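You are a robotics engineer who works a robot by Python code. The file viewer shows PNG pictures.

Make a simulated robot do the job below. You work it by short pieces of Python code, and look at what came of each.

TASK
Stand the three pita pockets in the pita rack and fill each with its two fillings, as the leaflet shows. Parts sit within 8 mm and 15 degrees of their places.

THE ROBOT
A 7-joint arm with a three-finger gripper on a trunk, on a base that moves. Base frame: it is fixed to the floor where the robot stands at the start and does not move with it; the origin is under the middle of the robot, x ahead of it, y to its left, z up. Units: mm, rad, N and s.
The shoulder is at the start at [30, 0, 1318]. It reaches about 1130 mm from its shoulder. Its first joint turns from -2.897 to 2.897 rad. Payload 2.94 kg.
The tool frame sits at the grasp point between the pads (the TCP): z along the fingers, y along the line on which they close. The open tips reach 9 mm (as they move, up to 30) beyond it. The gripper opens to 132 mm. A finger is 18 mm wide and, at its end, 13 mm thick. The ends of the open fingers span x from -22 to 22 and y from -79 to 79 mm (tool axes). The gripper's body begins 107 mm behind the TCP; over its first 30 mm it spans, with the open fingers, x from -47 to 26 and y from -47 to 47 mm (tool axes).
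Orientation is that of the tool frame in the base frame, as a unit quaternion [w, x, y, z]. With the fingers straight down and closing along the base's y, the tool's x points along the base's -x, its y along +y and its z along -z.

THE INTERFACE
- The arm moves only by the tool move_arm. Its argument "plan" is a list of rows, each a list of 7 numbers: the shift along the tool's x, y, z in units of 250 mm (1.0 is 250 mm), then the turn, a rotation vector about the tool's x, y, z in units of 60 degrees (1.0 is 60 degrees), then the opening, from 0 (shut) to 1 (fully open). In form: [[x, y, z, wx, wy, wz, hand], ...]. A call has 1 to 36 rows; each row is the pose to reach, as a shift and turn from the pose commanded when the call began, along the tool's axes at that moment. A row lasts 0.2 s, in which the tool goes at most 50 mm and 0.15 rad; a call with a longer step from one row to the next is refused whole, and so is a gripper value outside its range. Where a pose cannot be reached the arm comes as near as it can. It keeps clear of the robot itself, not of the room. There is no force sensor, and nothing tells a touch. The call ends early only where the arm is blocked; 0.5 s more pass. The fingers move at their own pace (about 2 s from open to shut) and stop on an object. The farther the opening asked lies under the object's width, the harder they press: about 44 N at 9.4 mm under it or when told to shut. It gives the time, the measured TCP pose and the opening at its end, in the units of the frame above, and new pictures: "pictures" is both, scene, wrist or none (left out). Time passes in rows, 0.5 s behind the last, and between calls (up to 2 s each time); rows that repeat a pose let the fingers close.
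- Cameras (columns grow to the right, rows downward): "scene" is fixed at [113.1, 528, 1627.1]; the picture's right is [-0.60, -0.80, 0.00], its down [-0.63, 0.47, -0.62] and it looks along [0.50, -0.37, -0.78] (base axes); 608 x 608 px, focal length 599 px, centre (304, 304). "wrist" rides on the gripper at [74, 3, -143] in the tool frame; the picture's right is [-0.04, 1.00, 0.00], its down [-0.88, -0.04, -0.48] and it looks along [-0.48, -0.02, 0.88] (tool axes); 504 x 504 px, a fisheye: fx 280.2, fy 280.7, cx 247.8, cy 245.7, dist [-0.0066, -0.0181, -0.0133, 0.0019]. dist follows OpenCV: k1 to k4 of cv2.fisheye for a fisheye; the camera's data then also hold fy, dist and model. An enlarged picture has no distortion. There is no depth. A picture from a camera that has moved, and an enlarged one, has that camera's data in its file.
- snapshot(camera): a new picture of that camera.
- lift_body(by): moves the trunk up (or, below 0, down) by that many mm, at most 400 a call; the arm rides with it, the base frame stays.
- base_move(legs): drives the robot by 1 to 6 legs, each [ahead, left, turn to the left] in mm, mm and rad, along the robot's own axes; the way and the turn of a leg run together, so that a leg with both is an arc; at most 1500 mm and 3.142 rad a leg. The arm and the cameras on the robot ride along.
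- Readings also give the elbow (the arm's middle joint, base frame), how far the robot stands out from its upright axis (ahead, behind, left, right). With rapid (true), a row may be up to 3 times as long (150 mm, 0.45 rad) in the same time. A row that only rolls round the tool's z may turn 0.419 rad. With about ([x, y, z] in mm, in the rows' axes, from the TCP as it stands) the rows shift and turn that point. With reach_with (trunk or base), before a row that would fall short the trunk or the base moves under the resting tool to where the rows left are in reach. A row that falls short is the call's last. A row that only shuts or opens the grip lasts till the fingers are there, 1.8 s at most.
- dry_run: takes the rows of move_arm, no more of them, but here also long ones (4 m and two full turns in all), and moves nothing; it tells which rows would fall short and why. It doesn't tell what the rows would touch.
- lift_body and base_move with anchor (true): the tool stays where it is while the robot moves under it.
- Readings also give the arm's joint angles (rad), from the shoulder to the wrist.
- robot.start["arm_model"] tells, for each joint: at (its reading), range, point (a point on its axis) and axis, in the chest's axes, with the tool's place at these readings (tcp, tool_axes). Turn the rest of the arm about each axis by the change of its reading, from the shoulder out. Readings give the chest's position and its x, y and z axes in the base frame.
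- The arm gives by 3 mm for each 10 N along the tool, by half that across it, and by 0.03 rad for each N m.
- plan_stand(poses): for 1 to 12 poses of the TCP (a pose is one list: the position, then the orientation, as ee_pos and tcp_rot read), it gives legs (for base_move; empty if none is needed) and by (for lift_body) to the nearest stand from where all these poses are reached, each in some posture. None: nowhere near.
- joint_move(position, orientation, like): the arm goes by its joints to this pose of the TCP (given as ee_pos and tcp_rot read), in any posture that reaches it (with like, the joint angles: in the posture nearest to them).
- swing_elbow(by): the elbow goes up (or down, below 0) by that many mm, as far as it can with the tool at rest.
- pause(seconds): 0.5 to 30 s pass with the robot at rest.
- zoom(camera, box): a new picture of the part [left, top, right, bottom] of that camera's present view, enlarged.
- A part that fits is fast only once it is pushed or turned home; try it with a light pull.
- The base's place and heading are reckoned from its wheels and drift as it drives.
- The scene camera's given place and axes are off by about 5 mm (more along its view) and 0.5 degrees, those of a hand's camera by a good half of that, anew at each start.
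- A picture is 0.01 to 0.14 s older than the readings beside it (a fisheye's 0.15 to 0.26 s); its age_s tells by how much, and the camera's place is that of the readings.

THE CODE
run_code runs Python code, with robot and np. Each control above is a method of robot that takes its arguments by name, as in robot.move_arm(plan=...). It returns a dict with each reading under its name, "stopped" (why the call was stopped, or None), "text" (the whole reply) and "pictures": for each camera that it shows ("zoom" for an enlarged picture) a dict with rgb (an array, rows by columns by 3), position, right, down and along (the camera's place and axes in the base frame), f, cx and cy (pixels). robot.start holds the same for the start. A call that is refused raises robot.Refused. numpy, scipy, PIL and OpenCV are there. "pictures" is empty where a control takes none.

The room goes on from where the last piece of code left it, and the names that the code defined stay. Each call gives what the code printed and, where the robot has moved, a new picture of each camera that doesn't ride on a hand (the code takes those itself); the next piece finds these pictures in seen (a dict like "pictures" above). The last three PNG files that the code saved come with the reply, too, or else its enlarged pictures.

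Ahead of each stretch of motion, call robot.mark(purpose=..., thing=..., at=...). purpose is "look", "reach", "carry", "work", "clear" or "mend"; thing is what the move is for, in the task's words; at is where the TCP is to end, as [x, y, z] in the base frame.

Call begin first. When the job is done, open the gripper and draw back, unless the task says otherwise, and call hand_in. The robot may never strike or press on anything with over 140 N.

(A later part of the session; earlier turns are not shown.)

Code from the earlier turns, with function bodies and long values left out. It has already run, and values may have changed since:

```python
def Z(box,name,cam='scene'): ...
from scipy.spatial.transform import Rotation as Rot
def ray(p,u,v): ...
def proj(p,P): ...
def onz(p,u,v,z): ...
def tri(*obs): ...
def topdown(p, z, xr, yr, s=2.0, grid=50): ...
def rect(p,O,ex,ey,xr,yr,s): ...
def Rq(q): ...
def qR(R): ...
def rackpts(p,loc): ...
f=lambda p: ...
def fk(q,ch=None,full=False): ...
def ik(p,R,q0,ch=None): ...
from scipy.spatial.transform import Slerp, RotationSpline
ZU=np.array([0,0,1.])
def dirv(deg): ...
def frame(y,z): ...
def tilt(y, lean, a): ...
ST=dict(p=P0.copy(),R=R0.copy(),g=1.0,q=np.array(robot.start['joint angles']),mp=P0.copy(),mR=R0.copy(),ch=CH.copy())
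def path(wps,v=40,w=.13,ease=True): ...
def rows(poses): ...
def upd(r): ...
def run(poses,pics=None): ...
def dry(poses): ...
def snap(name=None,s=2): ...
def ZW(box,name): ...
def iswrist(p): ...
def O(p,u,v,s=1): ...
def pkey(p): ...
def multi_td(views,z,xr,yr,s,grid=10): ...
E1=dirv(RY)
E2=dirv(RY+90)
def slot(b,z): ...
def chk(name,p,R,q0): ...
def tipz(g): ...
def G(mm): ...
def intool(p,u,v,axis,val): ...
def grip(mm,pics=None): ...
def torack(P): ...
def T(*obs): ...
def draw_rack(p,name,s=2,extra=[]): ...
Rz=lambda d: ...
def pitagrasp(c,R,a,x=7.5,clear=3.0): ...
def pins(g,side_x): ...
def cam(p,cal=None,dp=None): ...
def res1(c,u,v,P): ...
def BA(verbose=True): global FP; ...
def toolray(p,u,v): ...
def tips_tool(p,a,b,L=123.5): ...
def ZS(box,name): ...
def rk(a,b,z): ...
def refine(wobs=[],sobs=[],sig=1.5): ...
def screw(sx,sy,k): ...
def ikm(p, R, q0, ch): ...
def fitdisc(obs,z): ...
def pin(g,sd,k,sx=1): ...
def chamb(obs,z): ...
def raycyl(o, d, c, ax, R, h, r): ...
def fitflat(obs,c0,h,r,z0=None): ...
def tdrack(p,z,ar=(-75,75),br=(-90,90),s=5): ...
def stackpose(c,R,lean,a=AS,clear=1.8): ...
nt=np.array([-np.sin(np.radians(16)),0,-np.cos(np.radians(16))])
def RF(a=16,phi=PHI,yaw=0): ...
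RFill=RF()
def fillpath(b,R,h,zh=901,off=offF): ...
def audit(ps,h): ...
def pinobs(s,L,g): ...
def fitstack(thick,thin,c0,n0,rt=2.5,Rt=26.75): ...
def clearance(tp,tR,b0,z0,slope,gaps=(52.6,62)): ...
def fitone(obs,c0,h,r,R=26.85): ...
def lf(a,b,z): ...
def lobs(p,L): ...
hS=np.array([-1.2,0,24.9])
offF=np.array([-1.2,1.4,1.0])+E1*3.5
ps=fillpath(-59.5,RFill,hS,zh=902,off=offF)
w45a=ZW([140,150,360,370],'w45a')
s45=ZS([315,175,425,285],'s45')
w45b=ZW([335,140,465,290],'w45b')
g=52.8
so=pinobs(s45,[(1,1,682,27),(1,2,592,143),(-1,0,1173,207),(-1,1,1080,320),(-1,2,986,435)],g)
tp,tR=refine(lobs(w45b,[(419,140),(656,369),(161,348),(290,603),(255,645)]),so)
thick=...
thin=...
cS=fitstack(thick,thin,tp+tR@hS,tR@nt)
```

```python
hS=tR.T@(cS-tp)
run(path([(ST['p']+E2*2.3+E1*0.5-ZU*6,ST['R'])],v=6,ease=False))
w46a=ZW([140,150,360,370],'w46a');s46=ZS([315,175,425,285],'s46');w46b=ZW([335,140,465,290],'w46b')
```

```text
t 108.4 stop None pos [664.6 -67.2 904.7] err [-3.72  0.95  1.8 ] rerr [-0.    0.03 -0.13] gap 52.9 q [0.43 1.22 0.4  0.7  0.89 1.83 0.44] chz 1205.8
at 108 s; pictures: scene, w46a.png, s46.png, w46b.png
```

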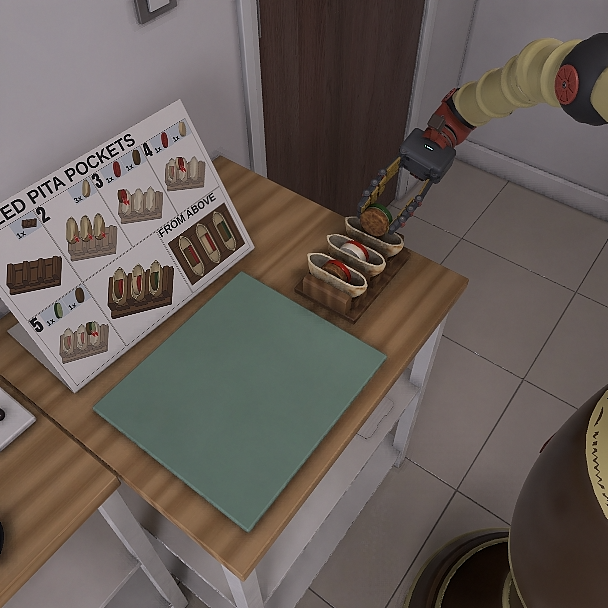

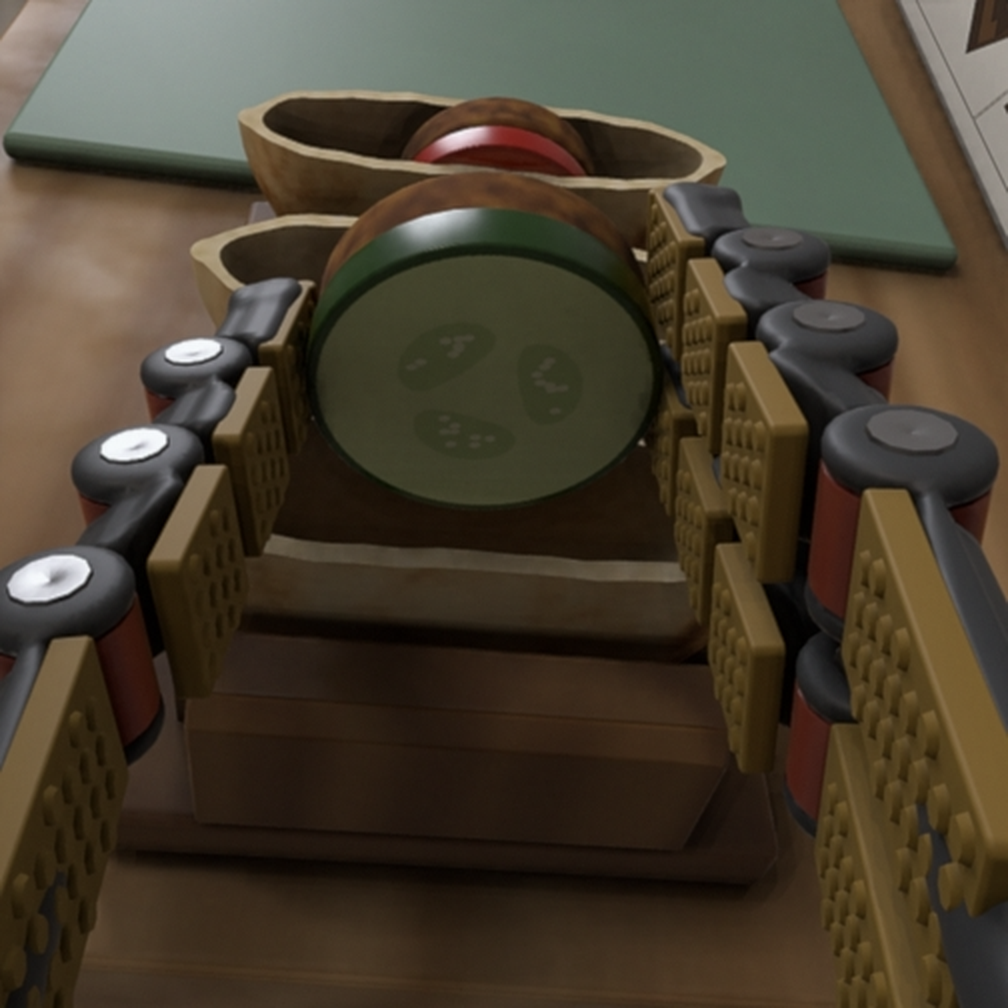

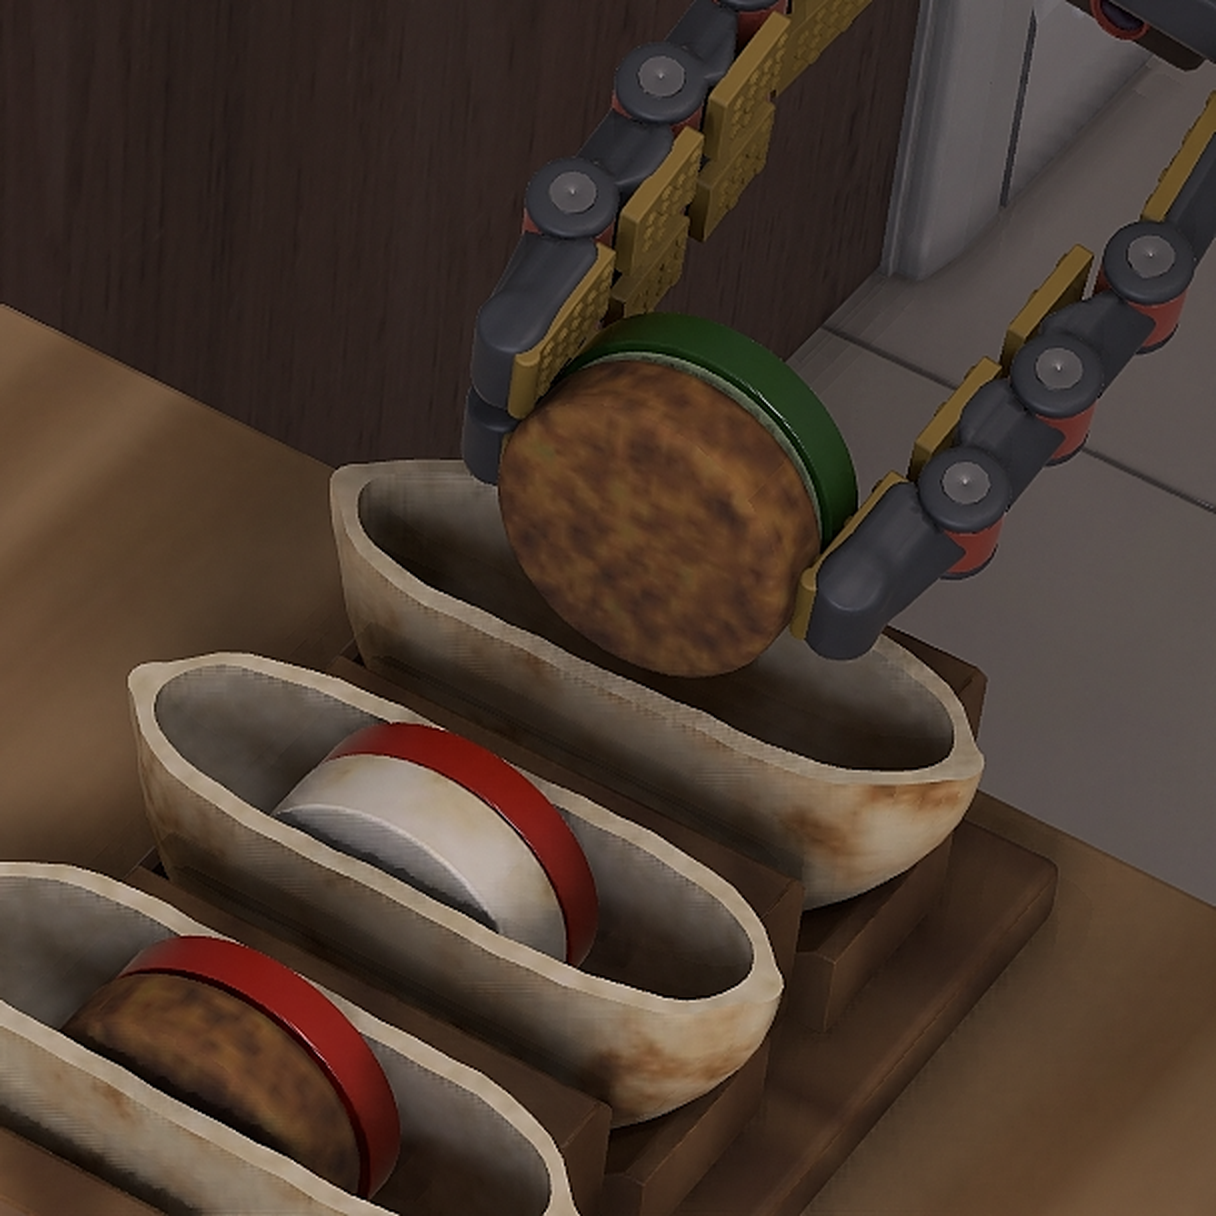

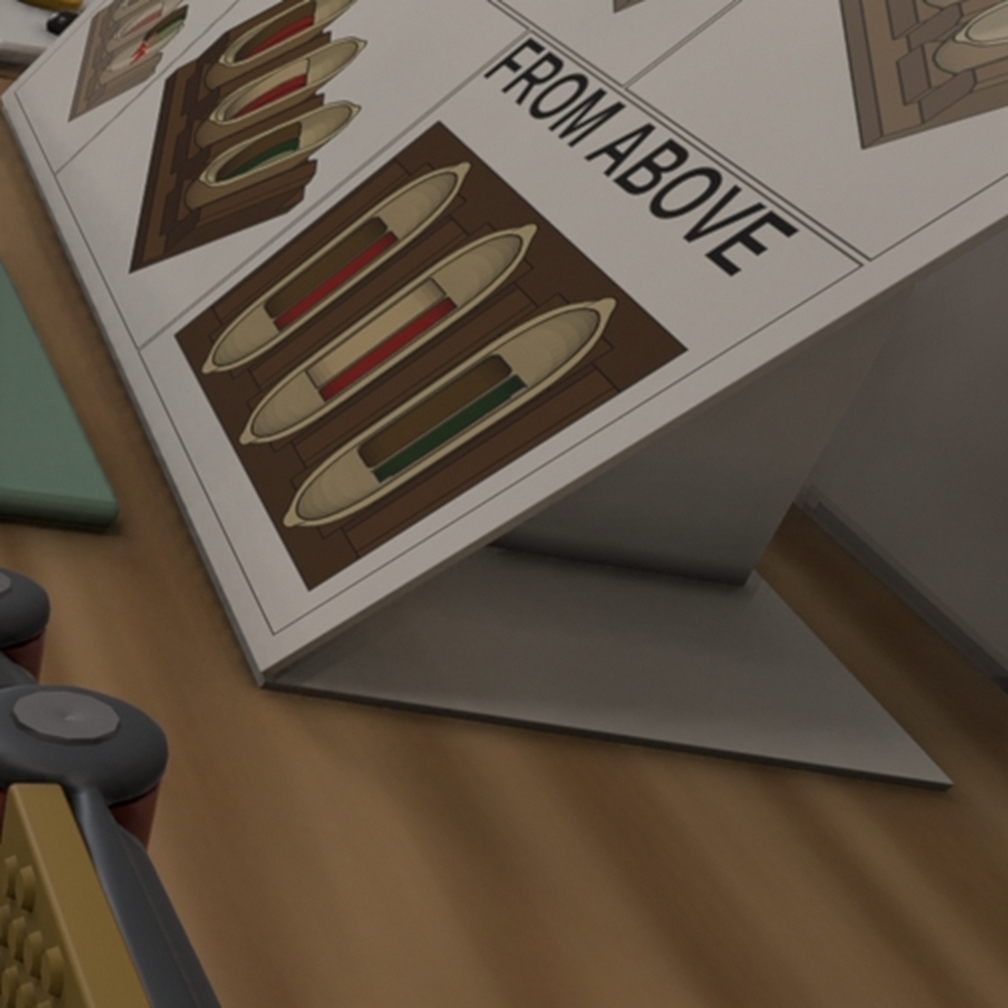

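```python
so=pinobs(s46,[(1,1,660,76),(1,2,572,191),(-1,0,1150,256),(-1,1,1059,368),(-1,2,965,482)],g)
tp,tR=refine(lobs(w46b,[(439,121),(687,350),(174,335),(310,591),(274,634)]),so)
print('true-cmd',tp-ST['p'],'stack',torack(tp+tR@hS))
for u,v in[(320,542),(480,555),(660,563)]:print('near inner rim',torack(onz(cam(w46a),u/2,v/2,865.3)))
print(clearance(tp,tR,-60,865.3,0.0))
```

```text
dp [ 1.27 -0.06 -1.62] [-0.03  0.01  0.01] res [0.42 0.29 0.36 0.58 1.13 0.64 0.63 0.85 0.51 0.35]
true-cmd [-2.45  0.89  0.19] stack [ -4.58 -57.82 894.51]
near inner rim [-27.54 -75.09 865.3 ]
near inner rim [ -1.17 -75.2  865.3 ]
near inner rim [ 29.54 -73.9  865.3 ]
[17.95 19.45 18.68 18.19]
at 108 s; pictures: none, as the robot has not moved
```

```python
run([(ST['p']-E2*1.0-ZU*.4,ST['R'],ST['g']),(ST['p']-E2*2.0-ZU*.8,ST['R'],ST['g'])])
w47a=ZW([140,150,360,370],'w47a');s47=ZS([315,175,425,285],'s47');w47b=ZW([335,140,465,290],'w47b')
```

```text
t 109.2 stop None pos [666.4 -69.7 903.2] err [-2.52  0.36  1.1 ] rerr [ 0.1   0.06 -0.01] gap 52.9 q [0.43 1.23 0.39 0.7  0.89 1.83 0.45] chz 1205.8
at 109 s; pictures: scene, w47a.png, s47.png, w47b.png
```

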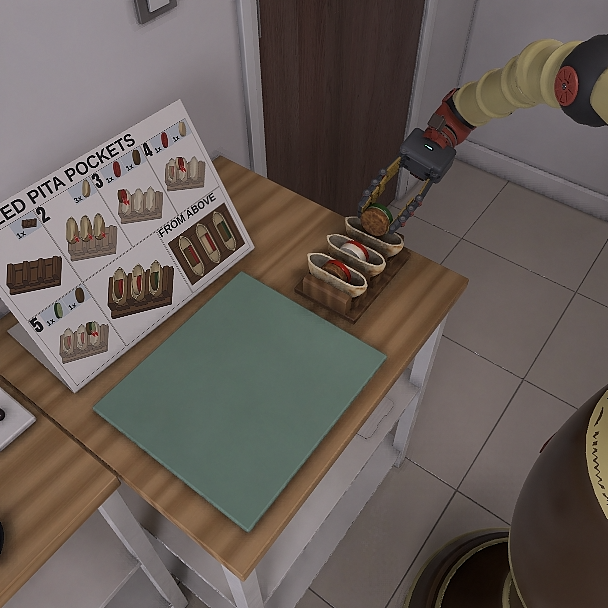

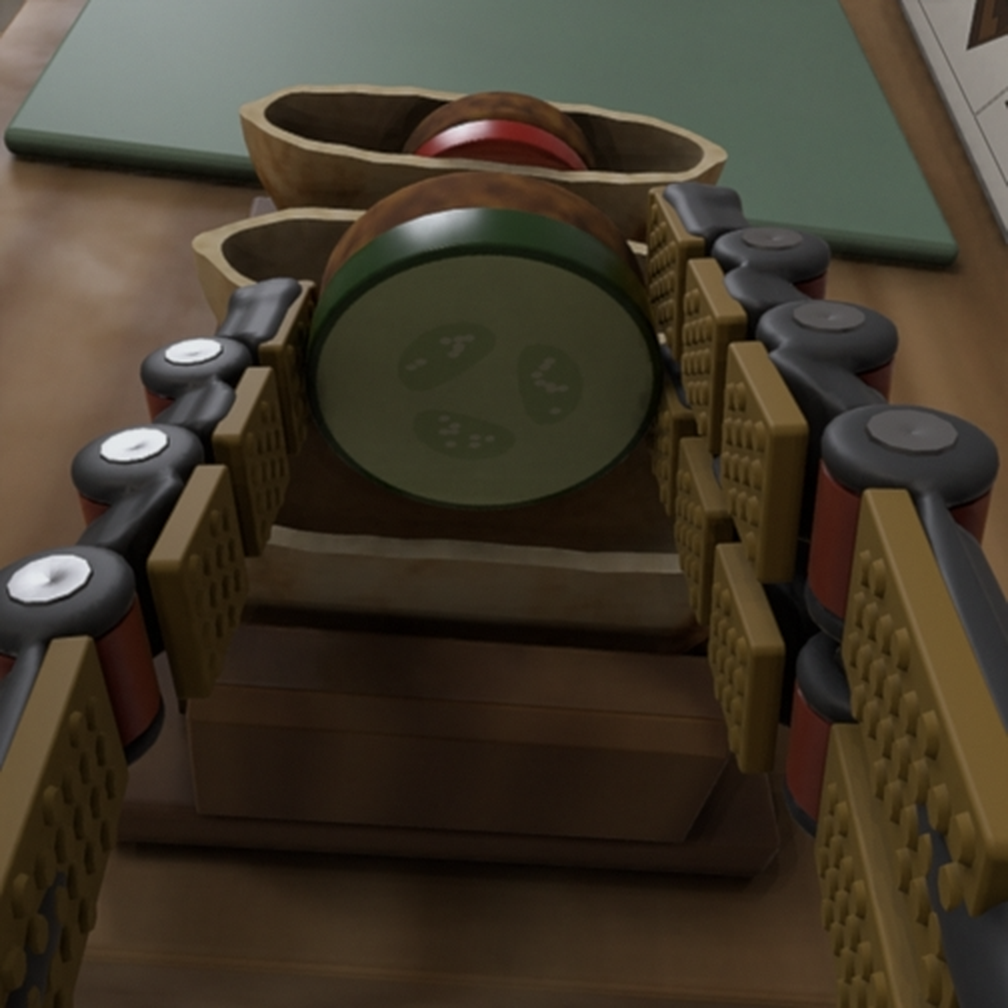

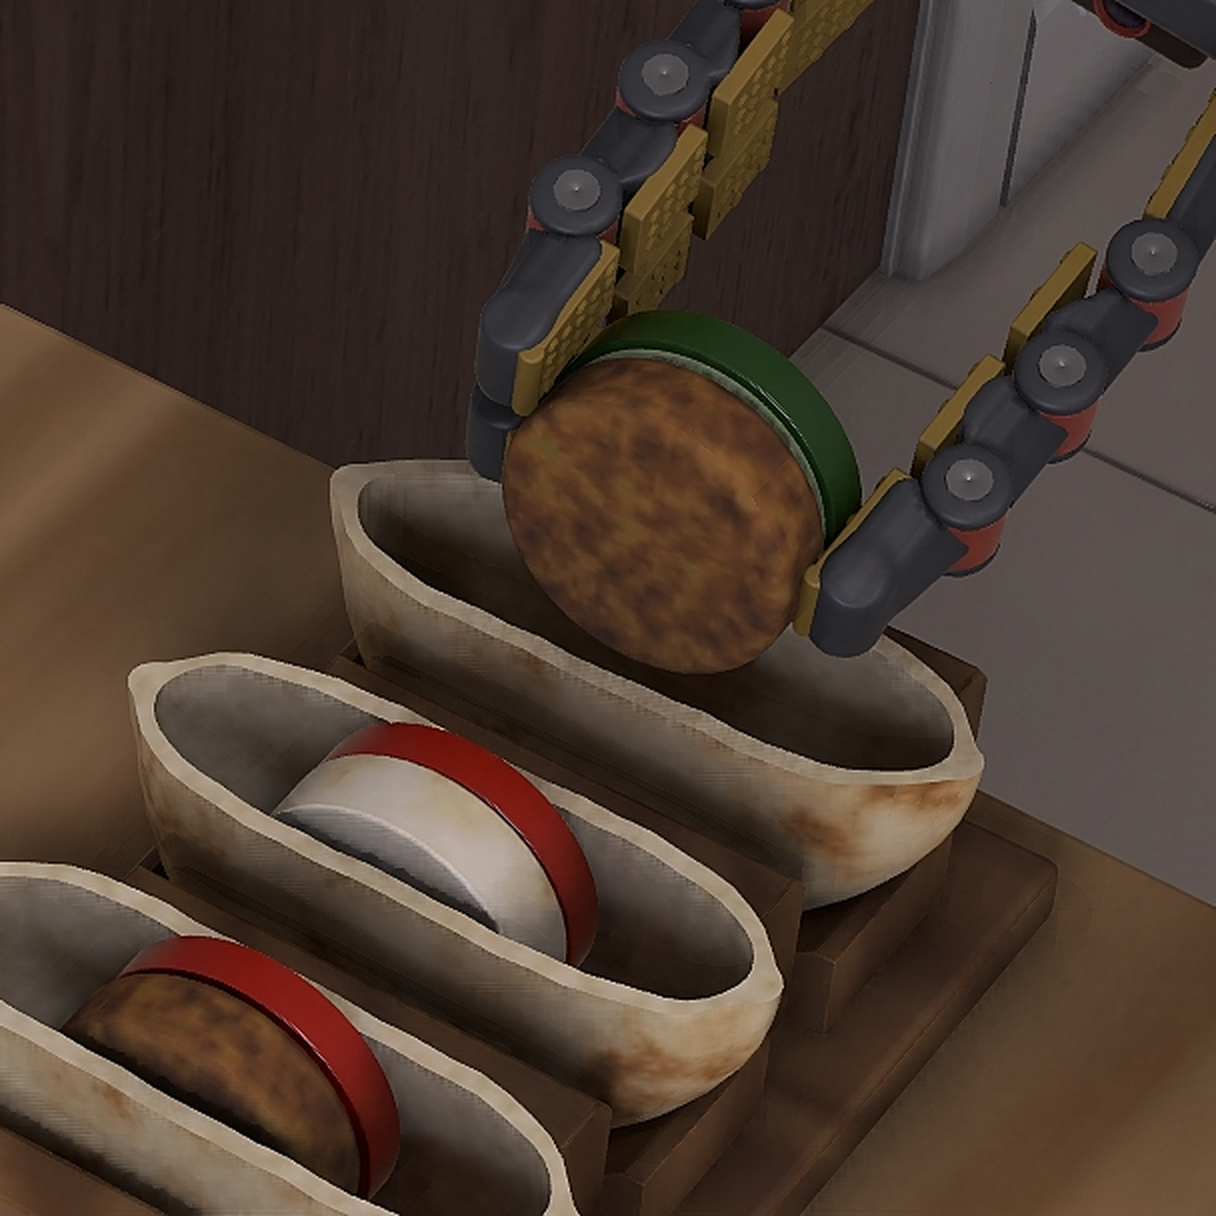

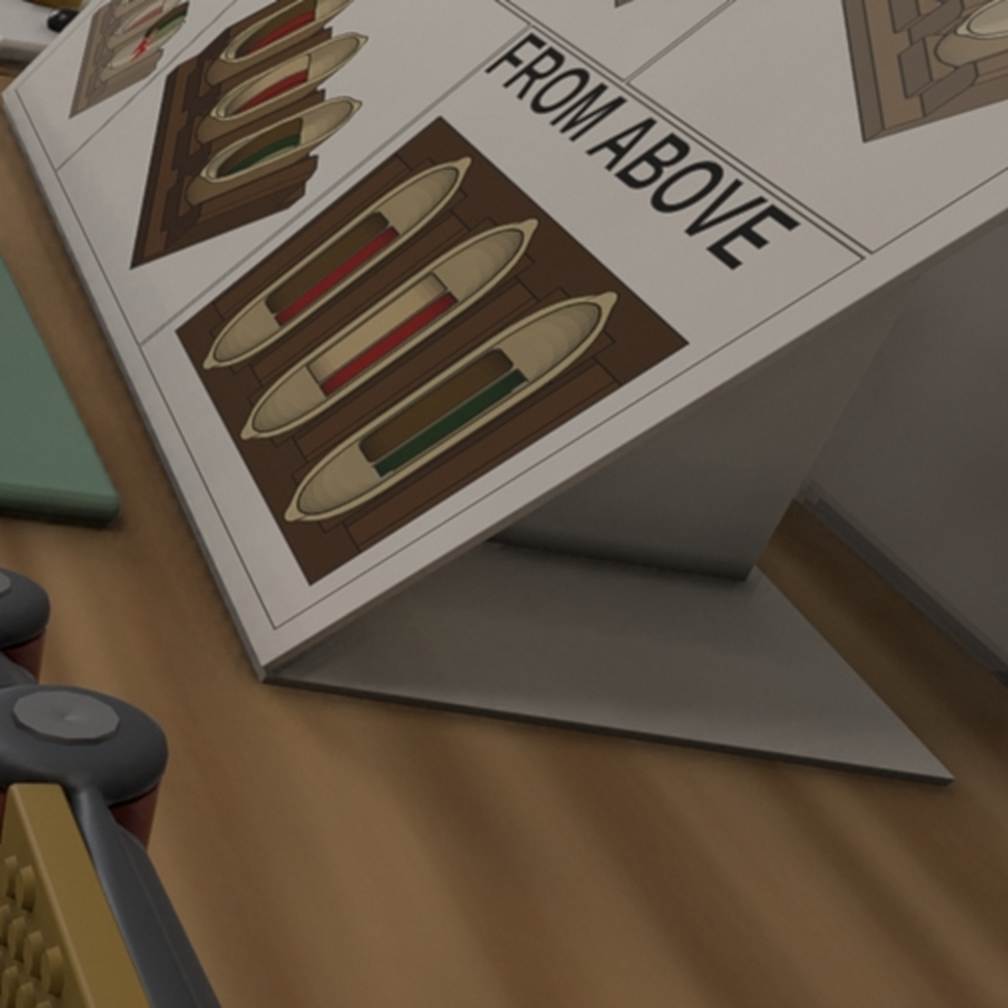

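```python
so=pinobs(s47,[(1,1,664,73),(1,2,576,189),(-1,0,1153,253),(-1,1,1062,365),(-1,2,968,479)],g)
tp,tR=refine(lobs(w47b,[(441,116),(690,342),(175,330),(312,586),(275,630)]),so)
c=torack(tp+tR@hS);print('true-cmd',tp-ST['p'],'stack',c)
for u,v in[(320,534),(480,546),(660,555)]:print('near inner rim',torack(onz(cam(w47a),u/2,v/2,865.3)))
cl=clearance(tp,tR,-60,865.3,0.0);print(cl)
if abs(c[1]+60.1)<1.2:
    run(path([(ST['p']-E2*np.clip((c[1]+60.1)*.5,-.5,.5)-ZU*(cl.min()-1.8),ST['R'])],v=6))
    w48a=ZW([140,150,360,370],'w48a');s48=ZS([315,180,425,290],'s48')
```

```text
dp [ 0.32  0.73 -1.15] [-0.08  0.04  0.05] res [0.38 0.39 0.87 1.02 0.35 0.59 0.72 0.76 0.58 0.34]
true-cmd [-2.2   1.09 -0.05] stack [ -4.36 -59.69 893.5 ]
near inner rim [-27.4  -76.15 865.3 ]
near inner rim [ -1.05 -75.97 865.3 ]
near inner rim [ 29.63 -74.78 865.3 ]
[16.36 17.92 17.09 16.67]
t 110.3 stop None pos [667.2 -70.4 888.4] err [-1.78 -0.15  0.86] rerr [ 0.1   0.06 -0.01] gap 52.9 q [0.43 1.26 0.38 0.67 0.88 1.83 0.44] chz 1205.8
at 110 s; pictures: scene, w48a.png, s48.png
```

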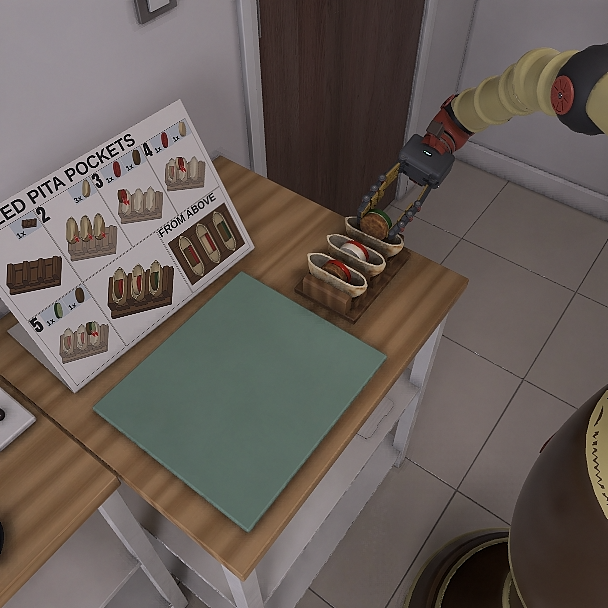

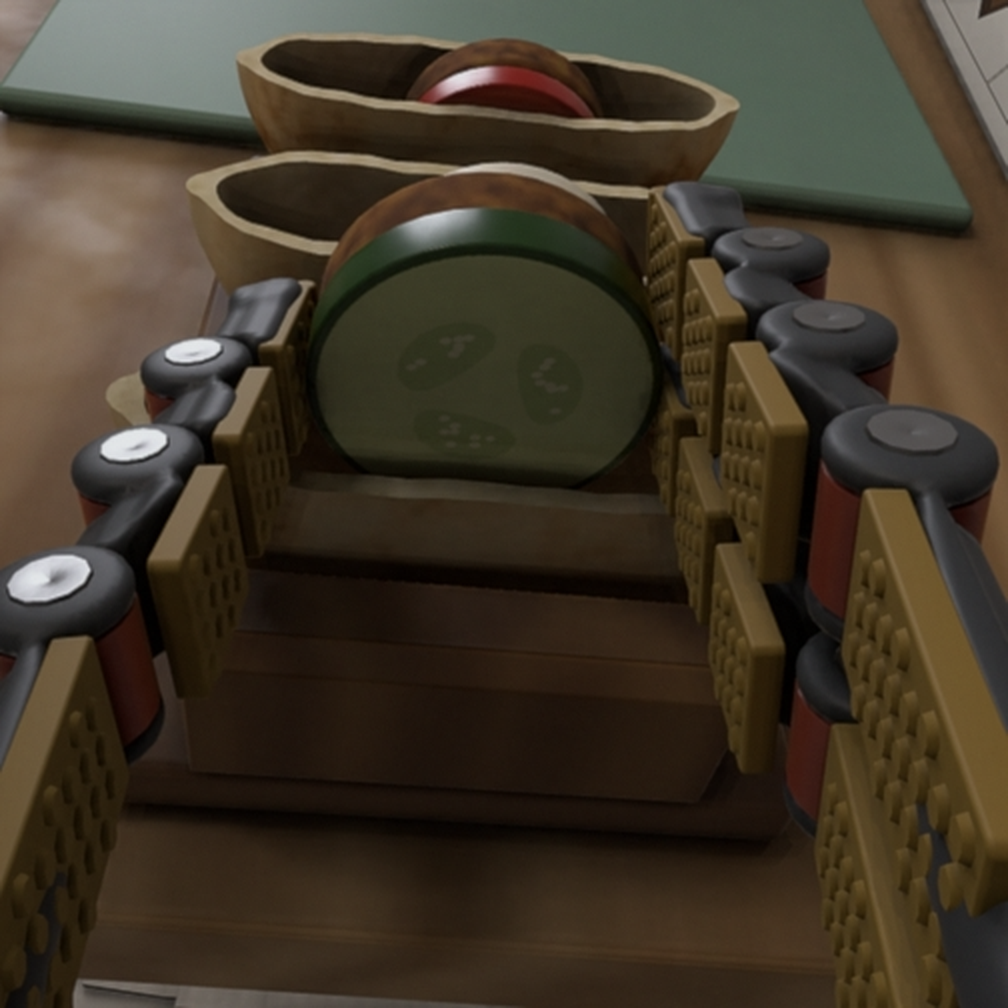

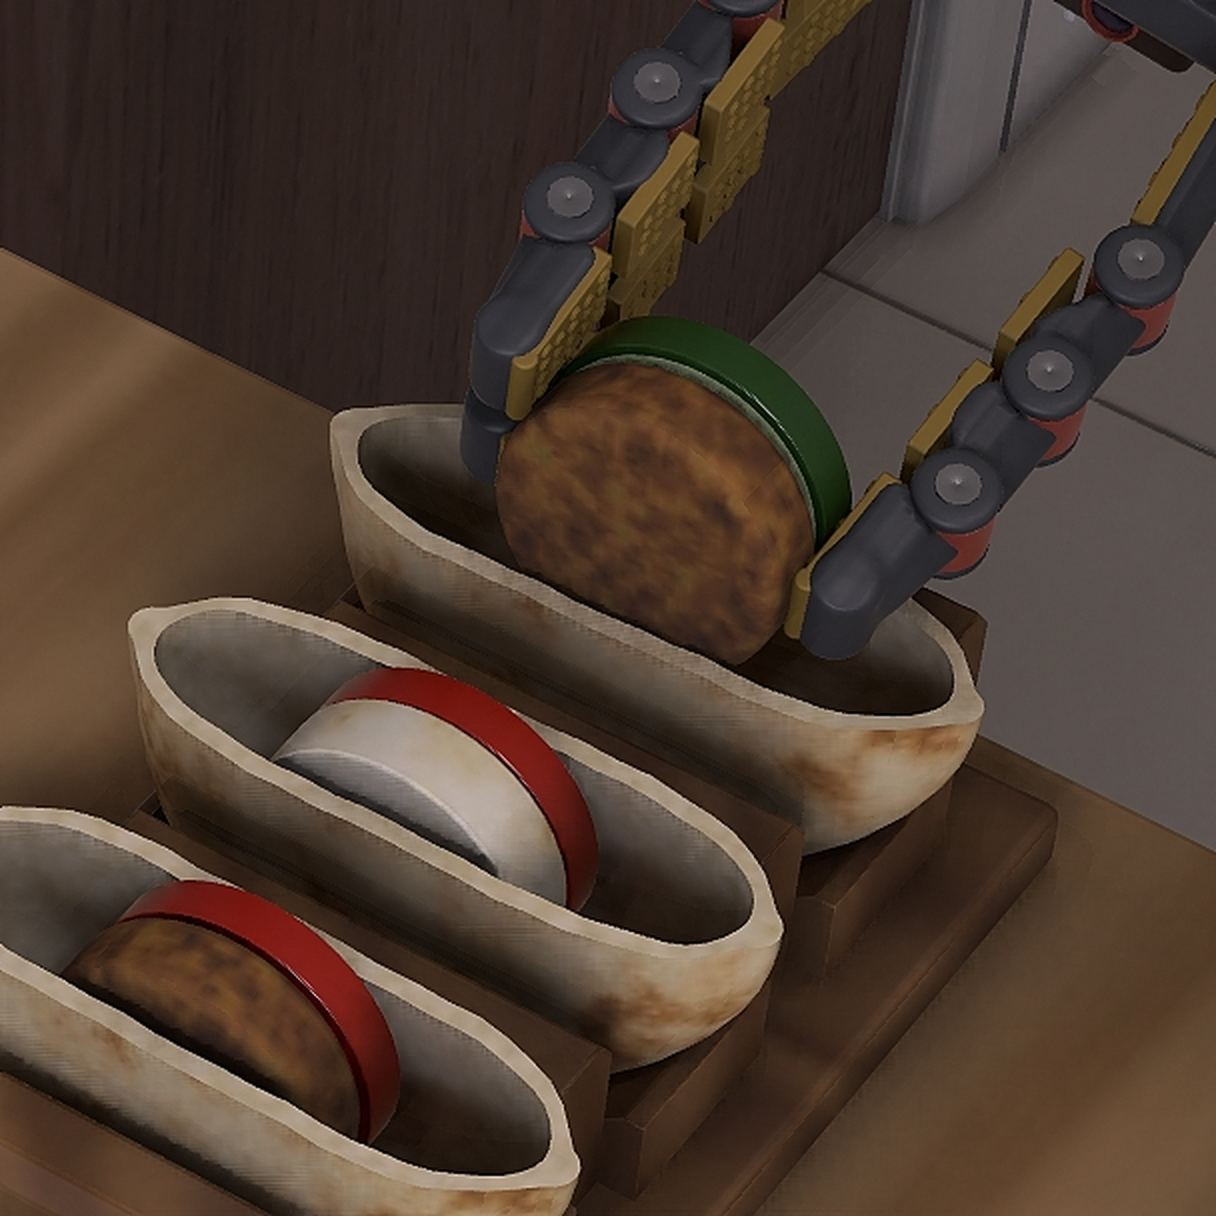

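```python
robot.mark(purpose='clear',thing='falafel and cucumber slice',at=list(map(float,rk(0,-75,1010))))
grip(66)
w49a=ZW([140,130,360,350],'w49a');s49=ZS([300,200,410,310],'s49');w49b=ZW([335,130,465,280],'w49b')
```

```text
t 111.1 stop None pos [667.  -70.3 888.5] err [-1.98 -0.05  0.96] rerr [ 0.14  0.11 -0.05] gap 65.6 q [0.43 1.26 0.38 0.67 0.89 1.83 0.45] chz 1205.8
at 111 s; pictures: scene, w49a.png, s49.png, w49b.png
```

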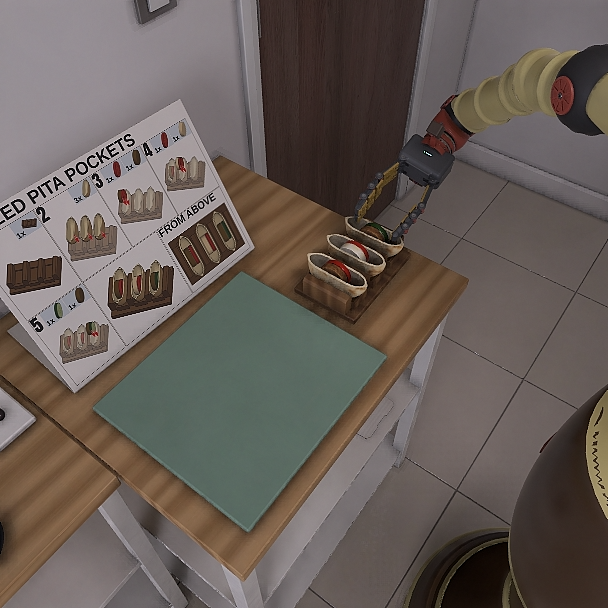

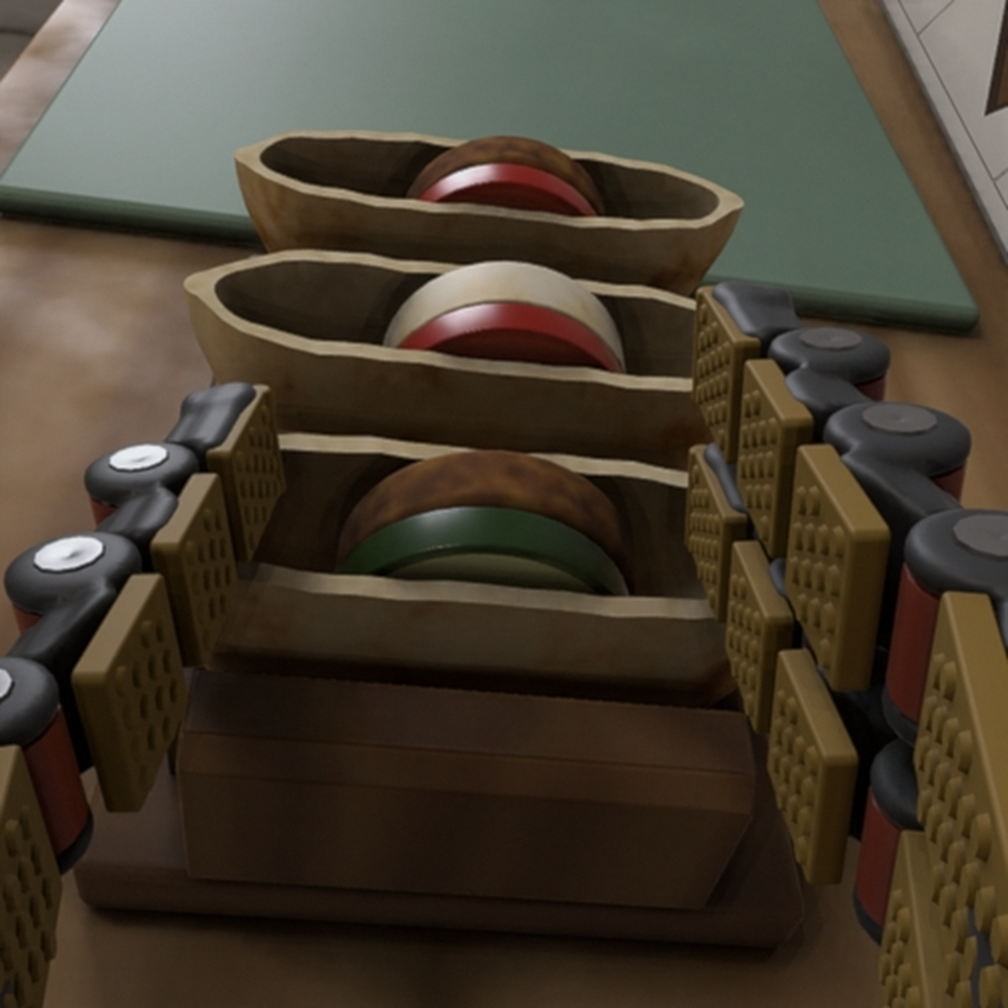

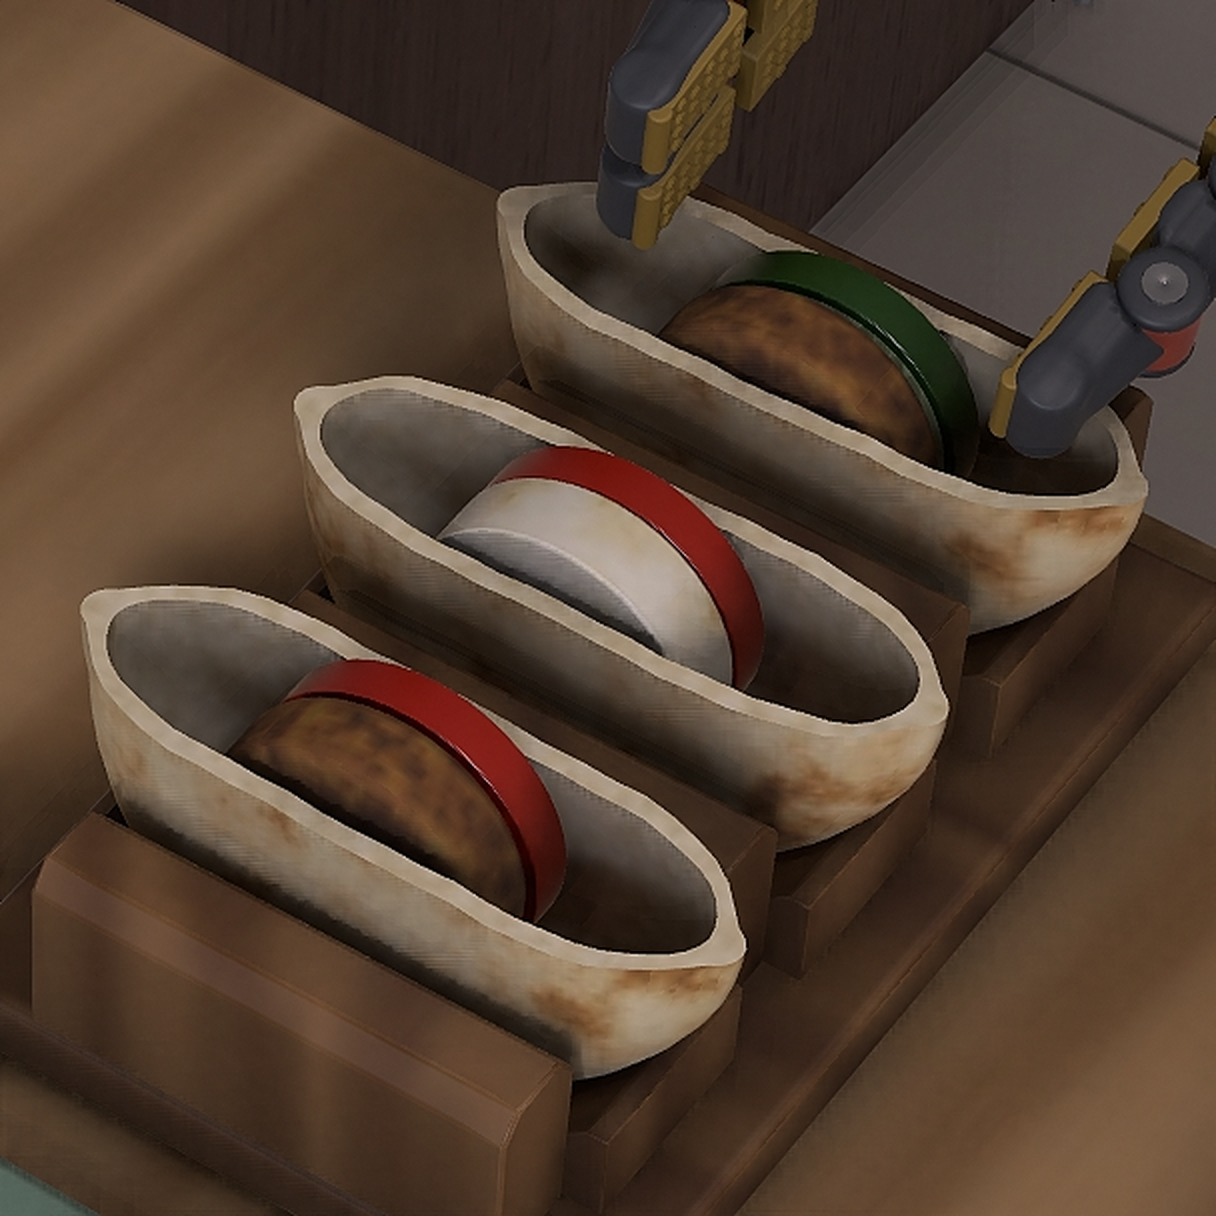

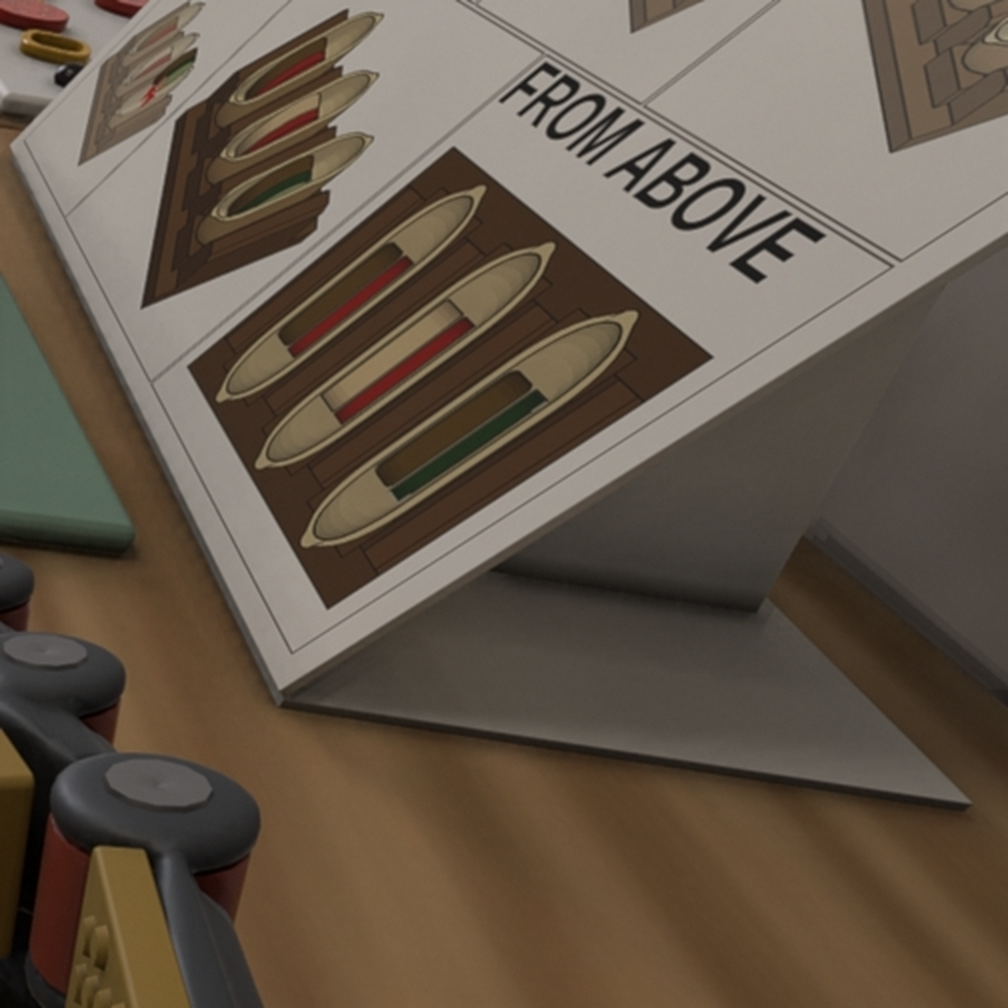

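```python
RE=tilt(E1,-E2,30)
p0=ST['p'].copy();R0_=ST['R'].copy();sl=Slerp([0,1],Rot.from_matrix([R0_,RE]))
end=rk(0,-25,1000)
robot.mark(purpose='clear',thing='filled pita pockets',at=list(map(float,end)))
ps=path([(p0+ZU*38,sl(.08).as_matrix(),G(72),20),(end,RE,1.0)],v=30)
dry(ps);run(ps)
w50=snap('w50');w50a=ZW([165,125,330,290],'w50a');s50=ZS([300,200,410,310],'s50')
```

```text
9 every row is in reach
t 113.8 stop None pos [ 652.3  -10.1 1001.4] err [-2.23  2.11  1.4 ] rerr [ 0.07 -0.29 -0.06] gap 132.0 q [0.21 0.51 0.57 1.19 0.49 1.19 0.79] chz 1207.1
at 114 s; pictures: scene, w50.png, w50a.png, s50.png
```

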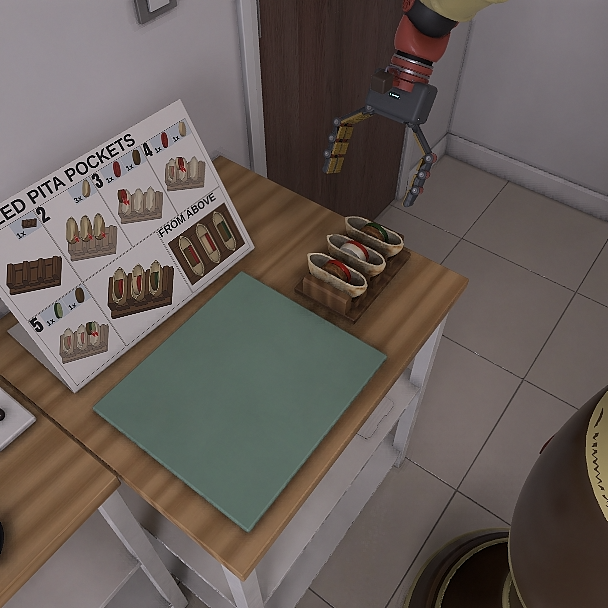

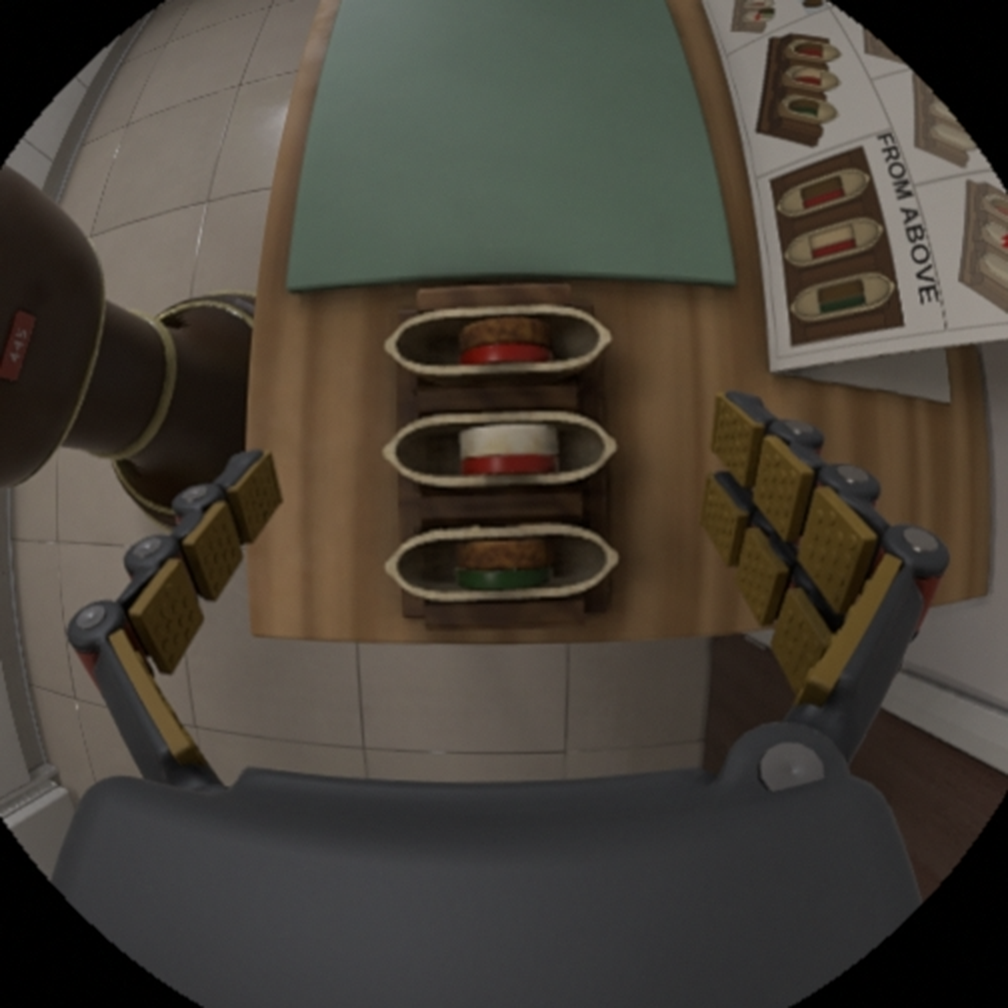

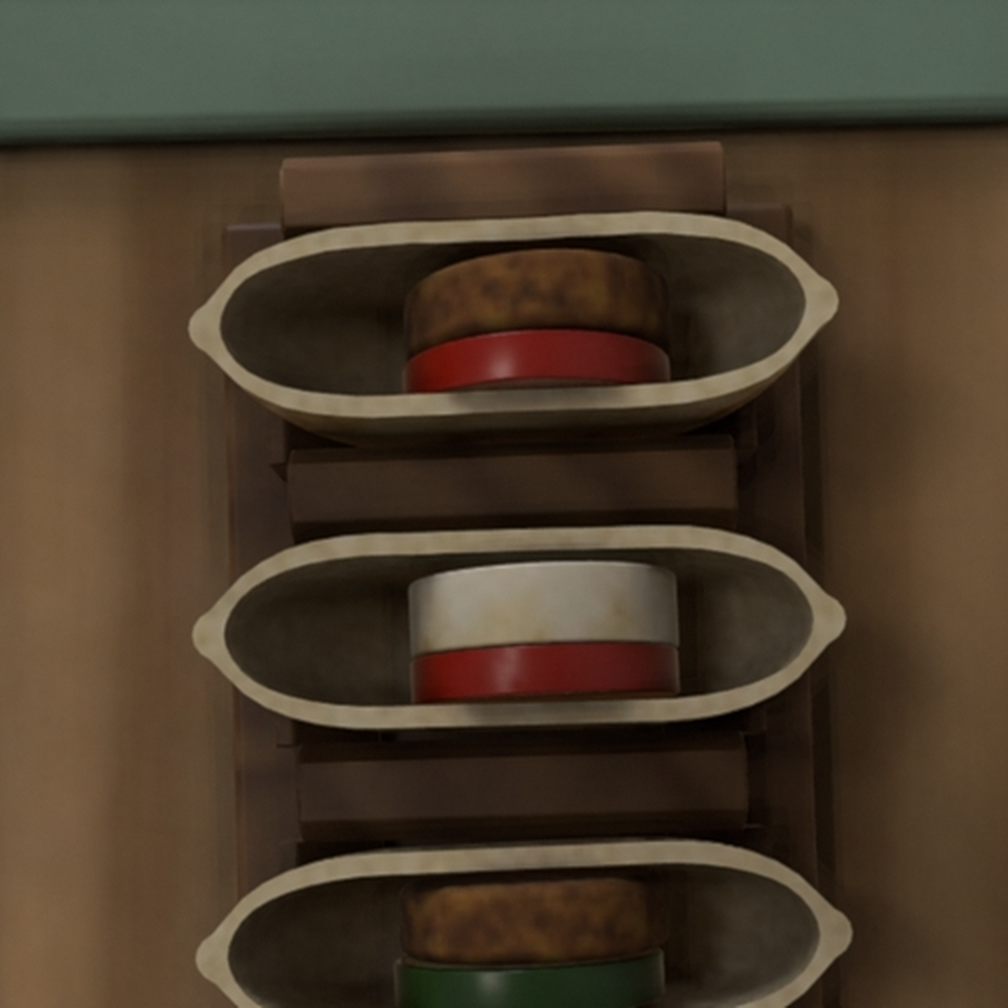

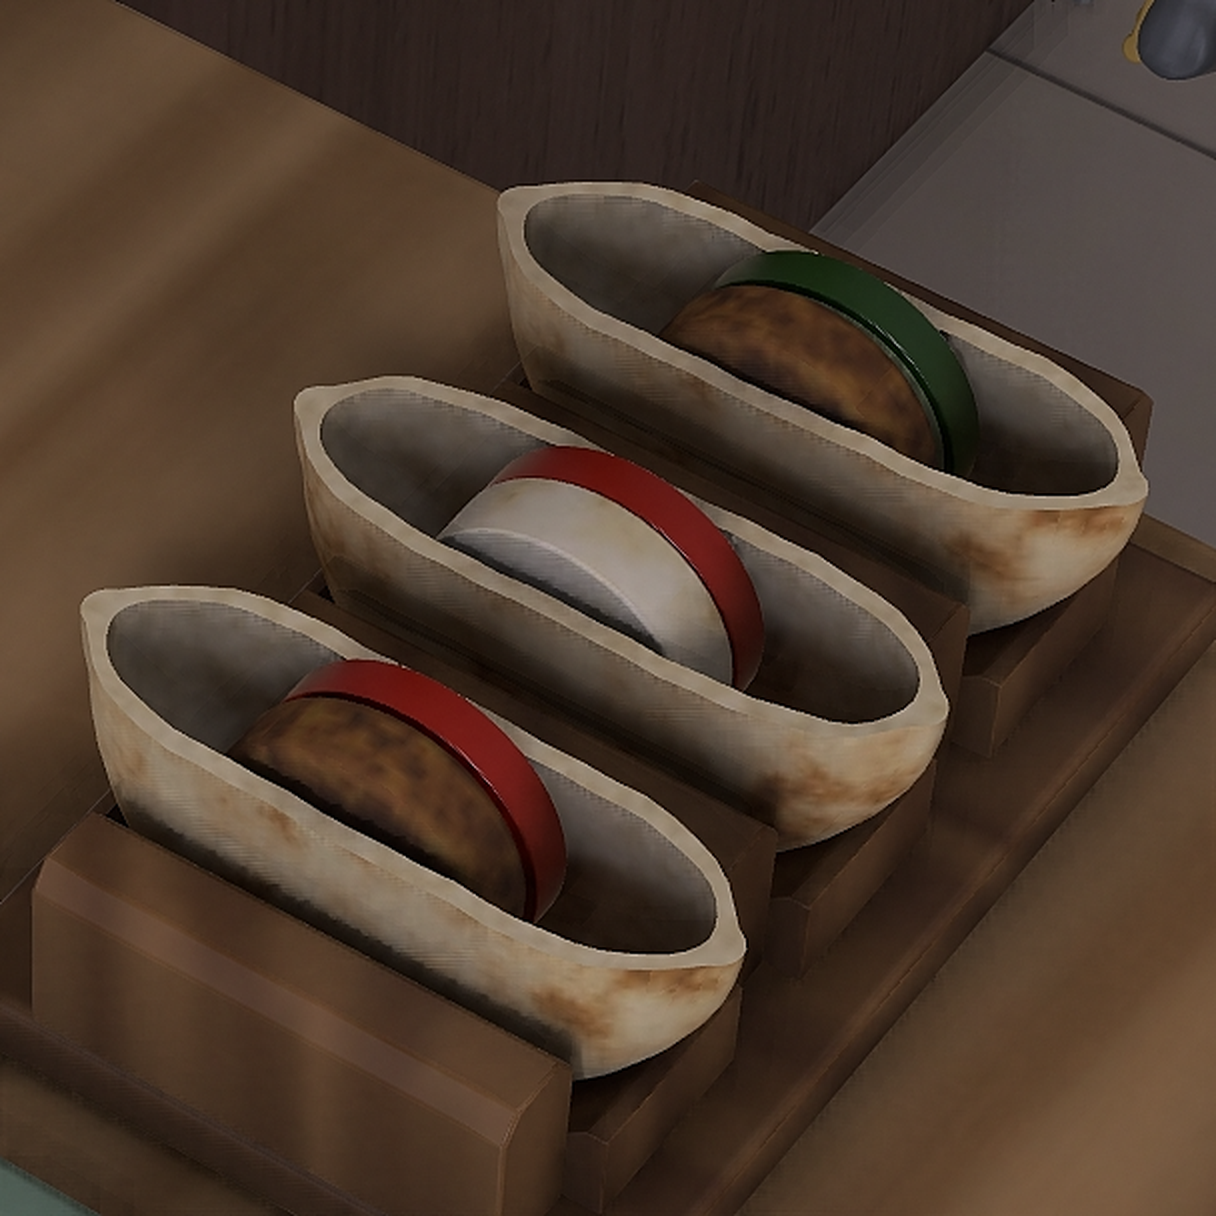

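```python
from PIL import Image
r1 = robot.snapshot(camera="scene")
r2 = robot.snapshot(camera="wrist")
Image.fromarray(r1["pictures"]["scene"]["rgb"]).save("final_scene.png")
Image.fromarray(r2["pictures"]["wrist"]["rgb"]).save("final_wrist.png")
print(r2["text"][:800])
```

```text
taken
at 114 s; pictures: final_scene.png, final_wrist.png
```

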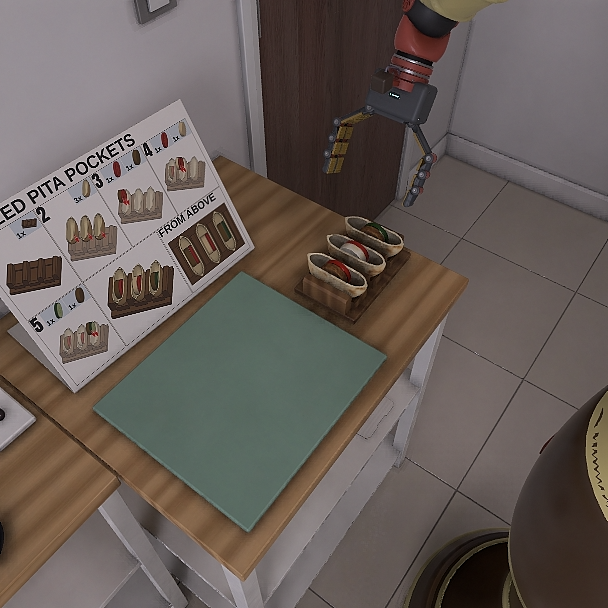

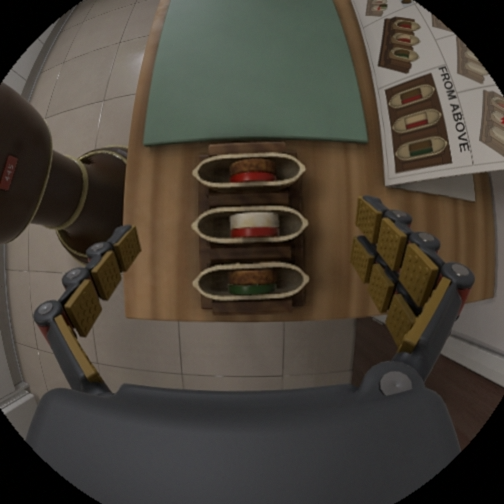

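Request:
hand_in()

```text
Handed in.
```

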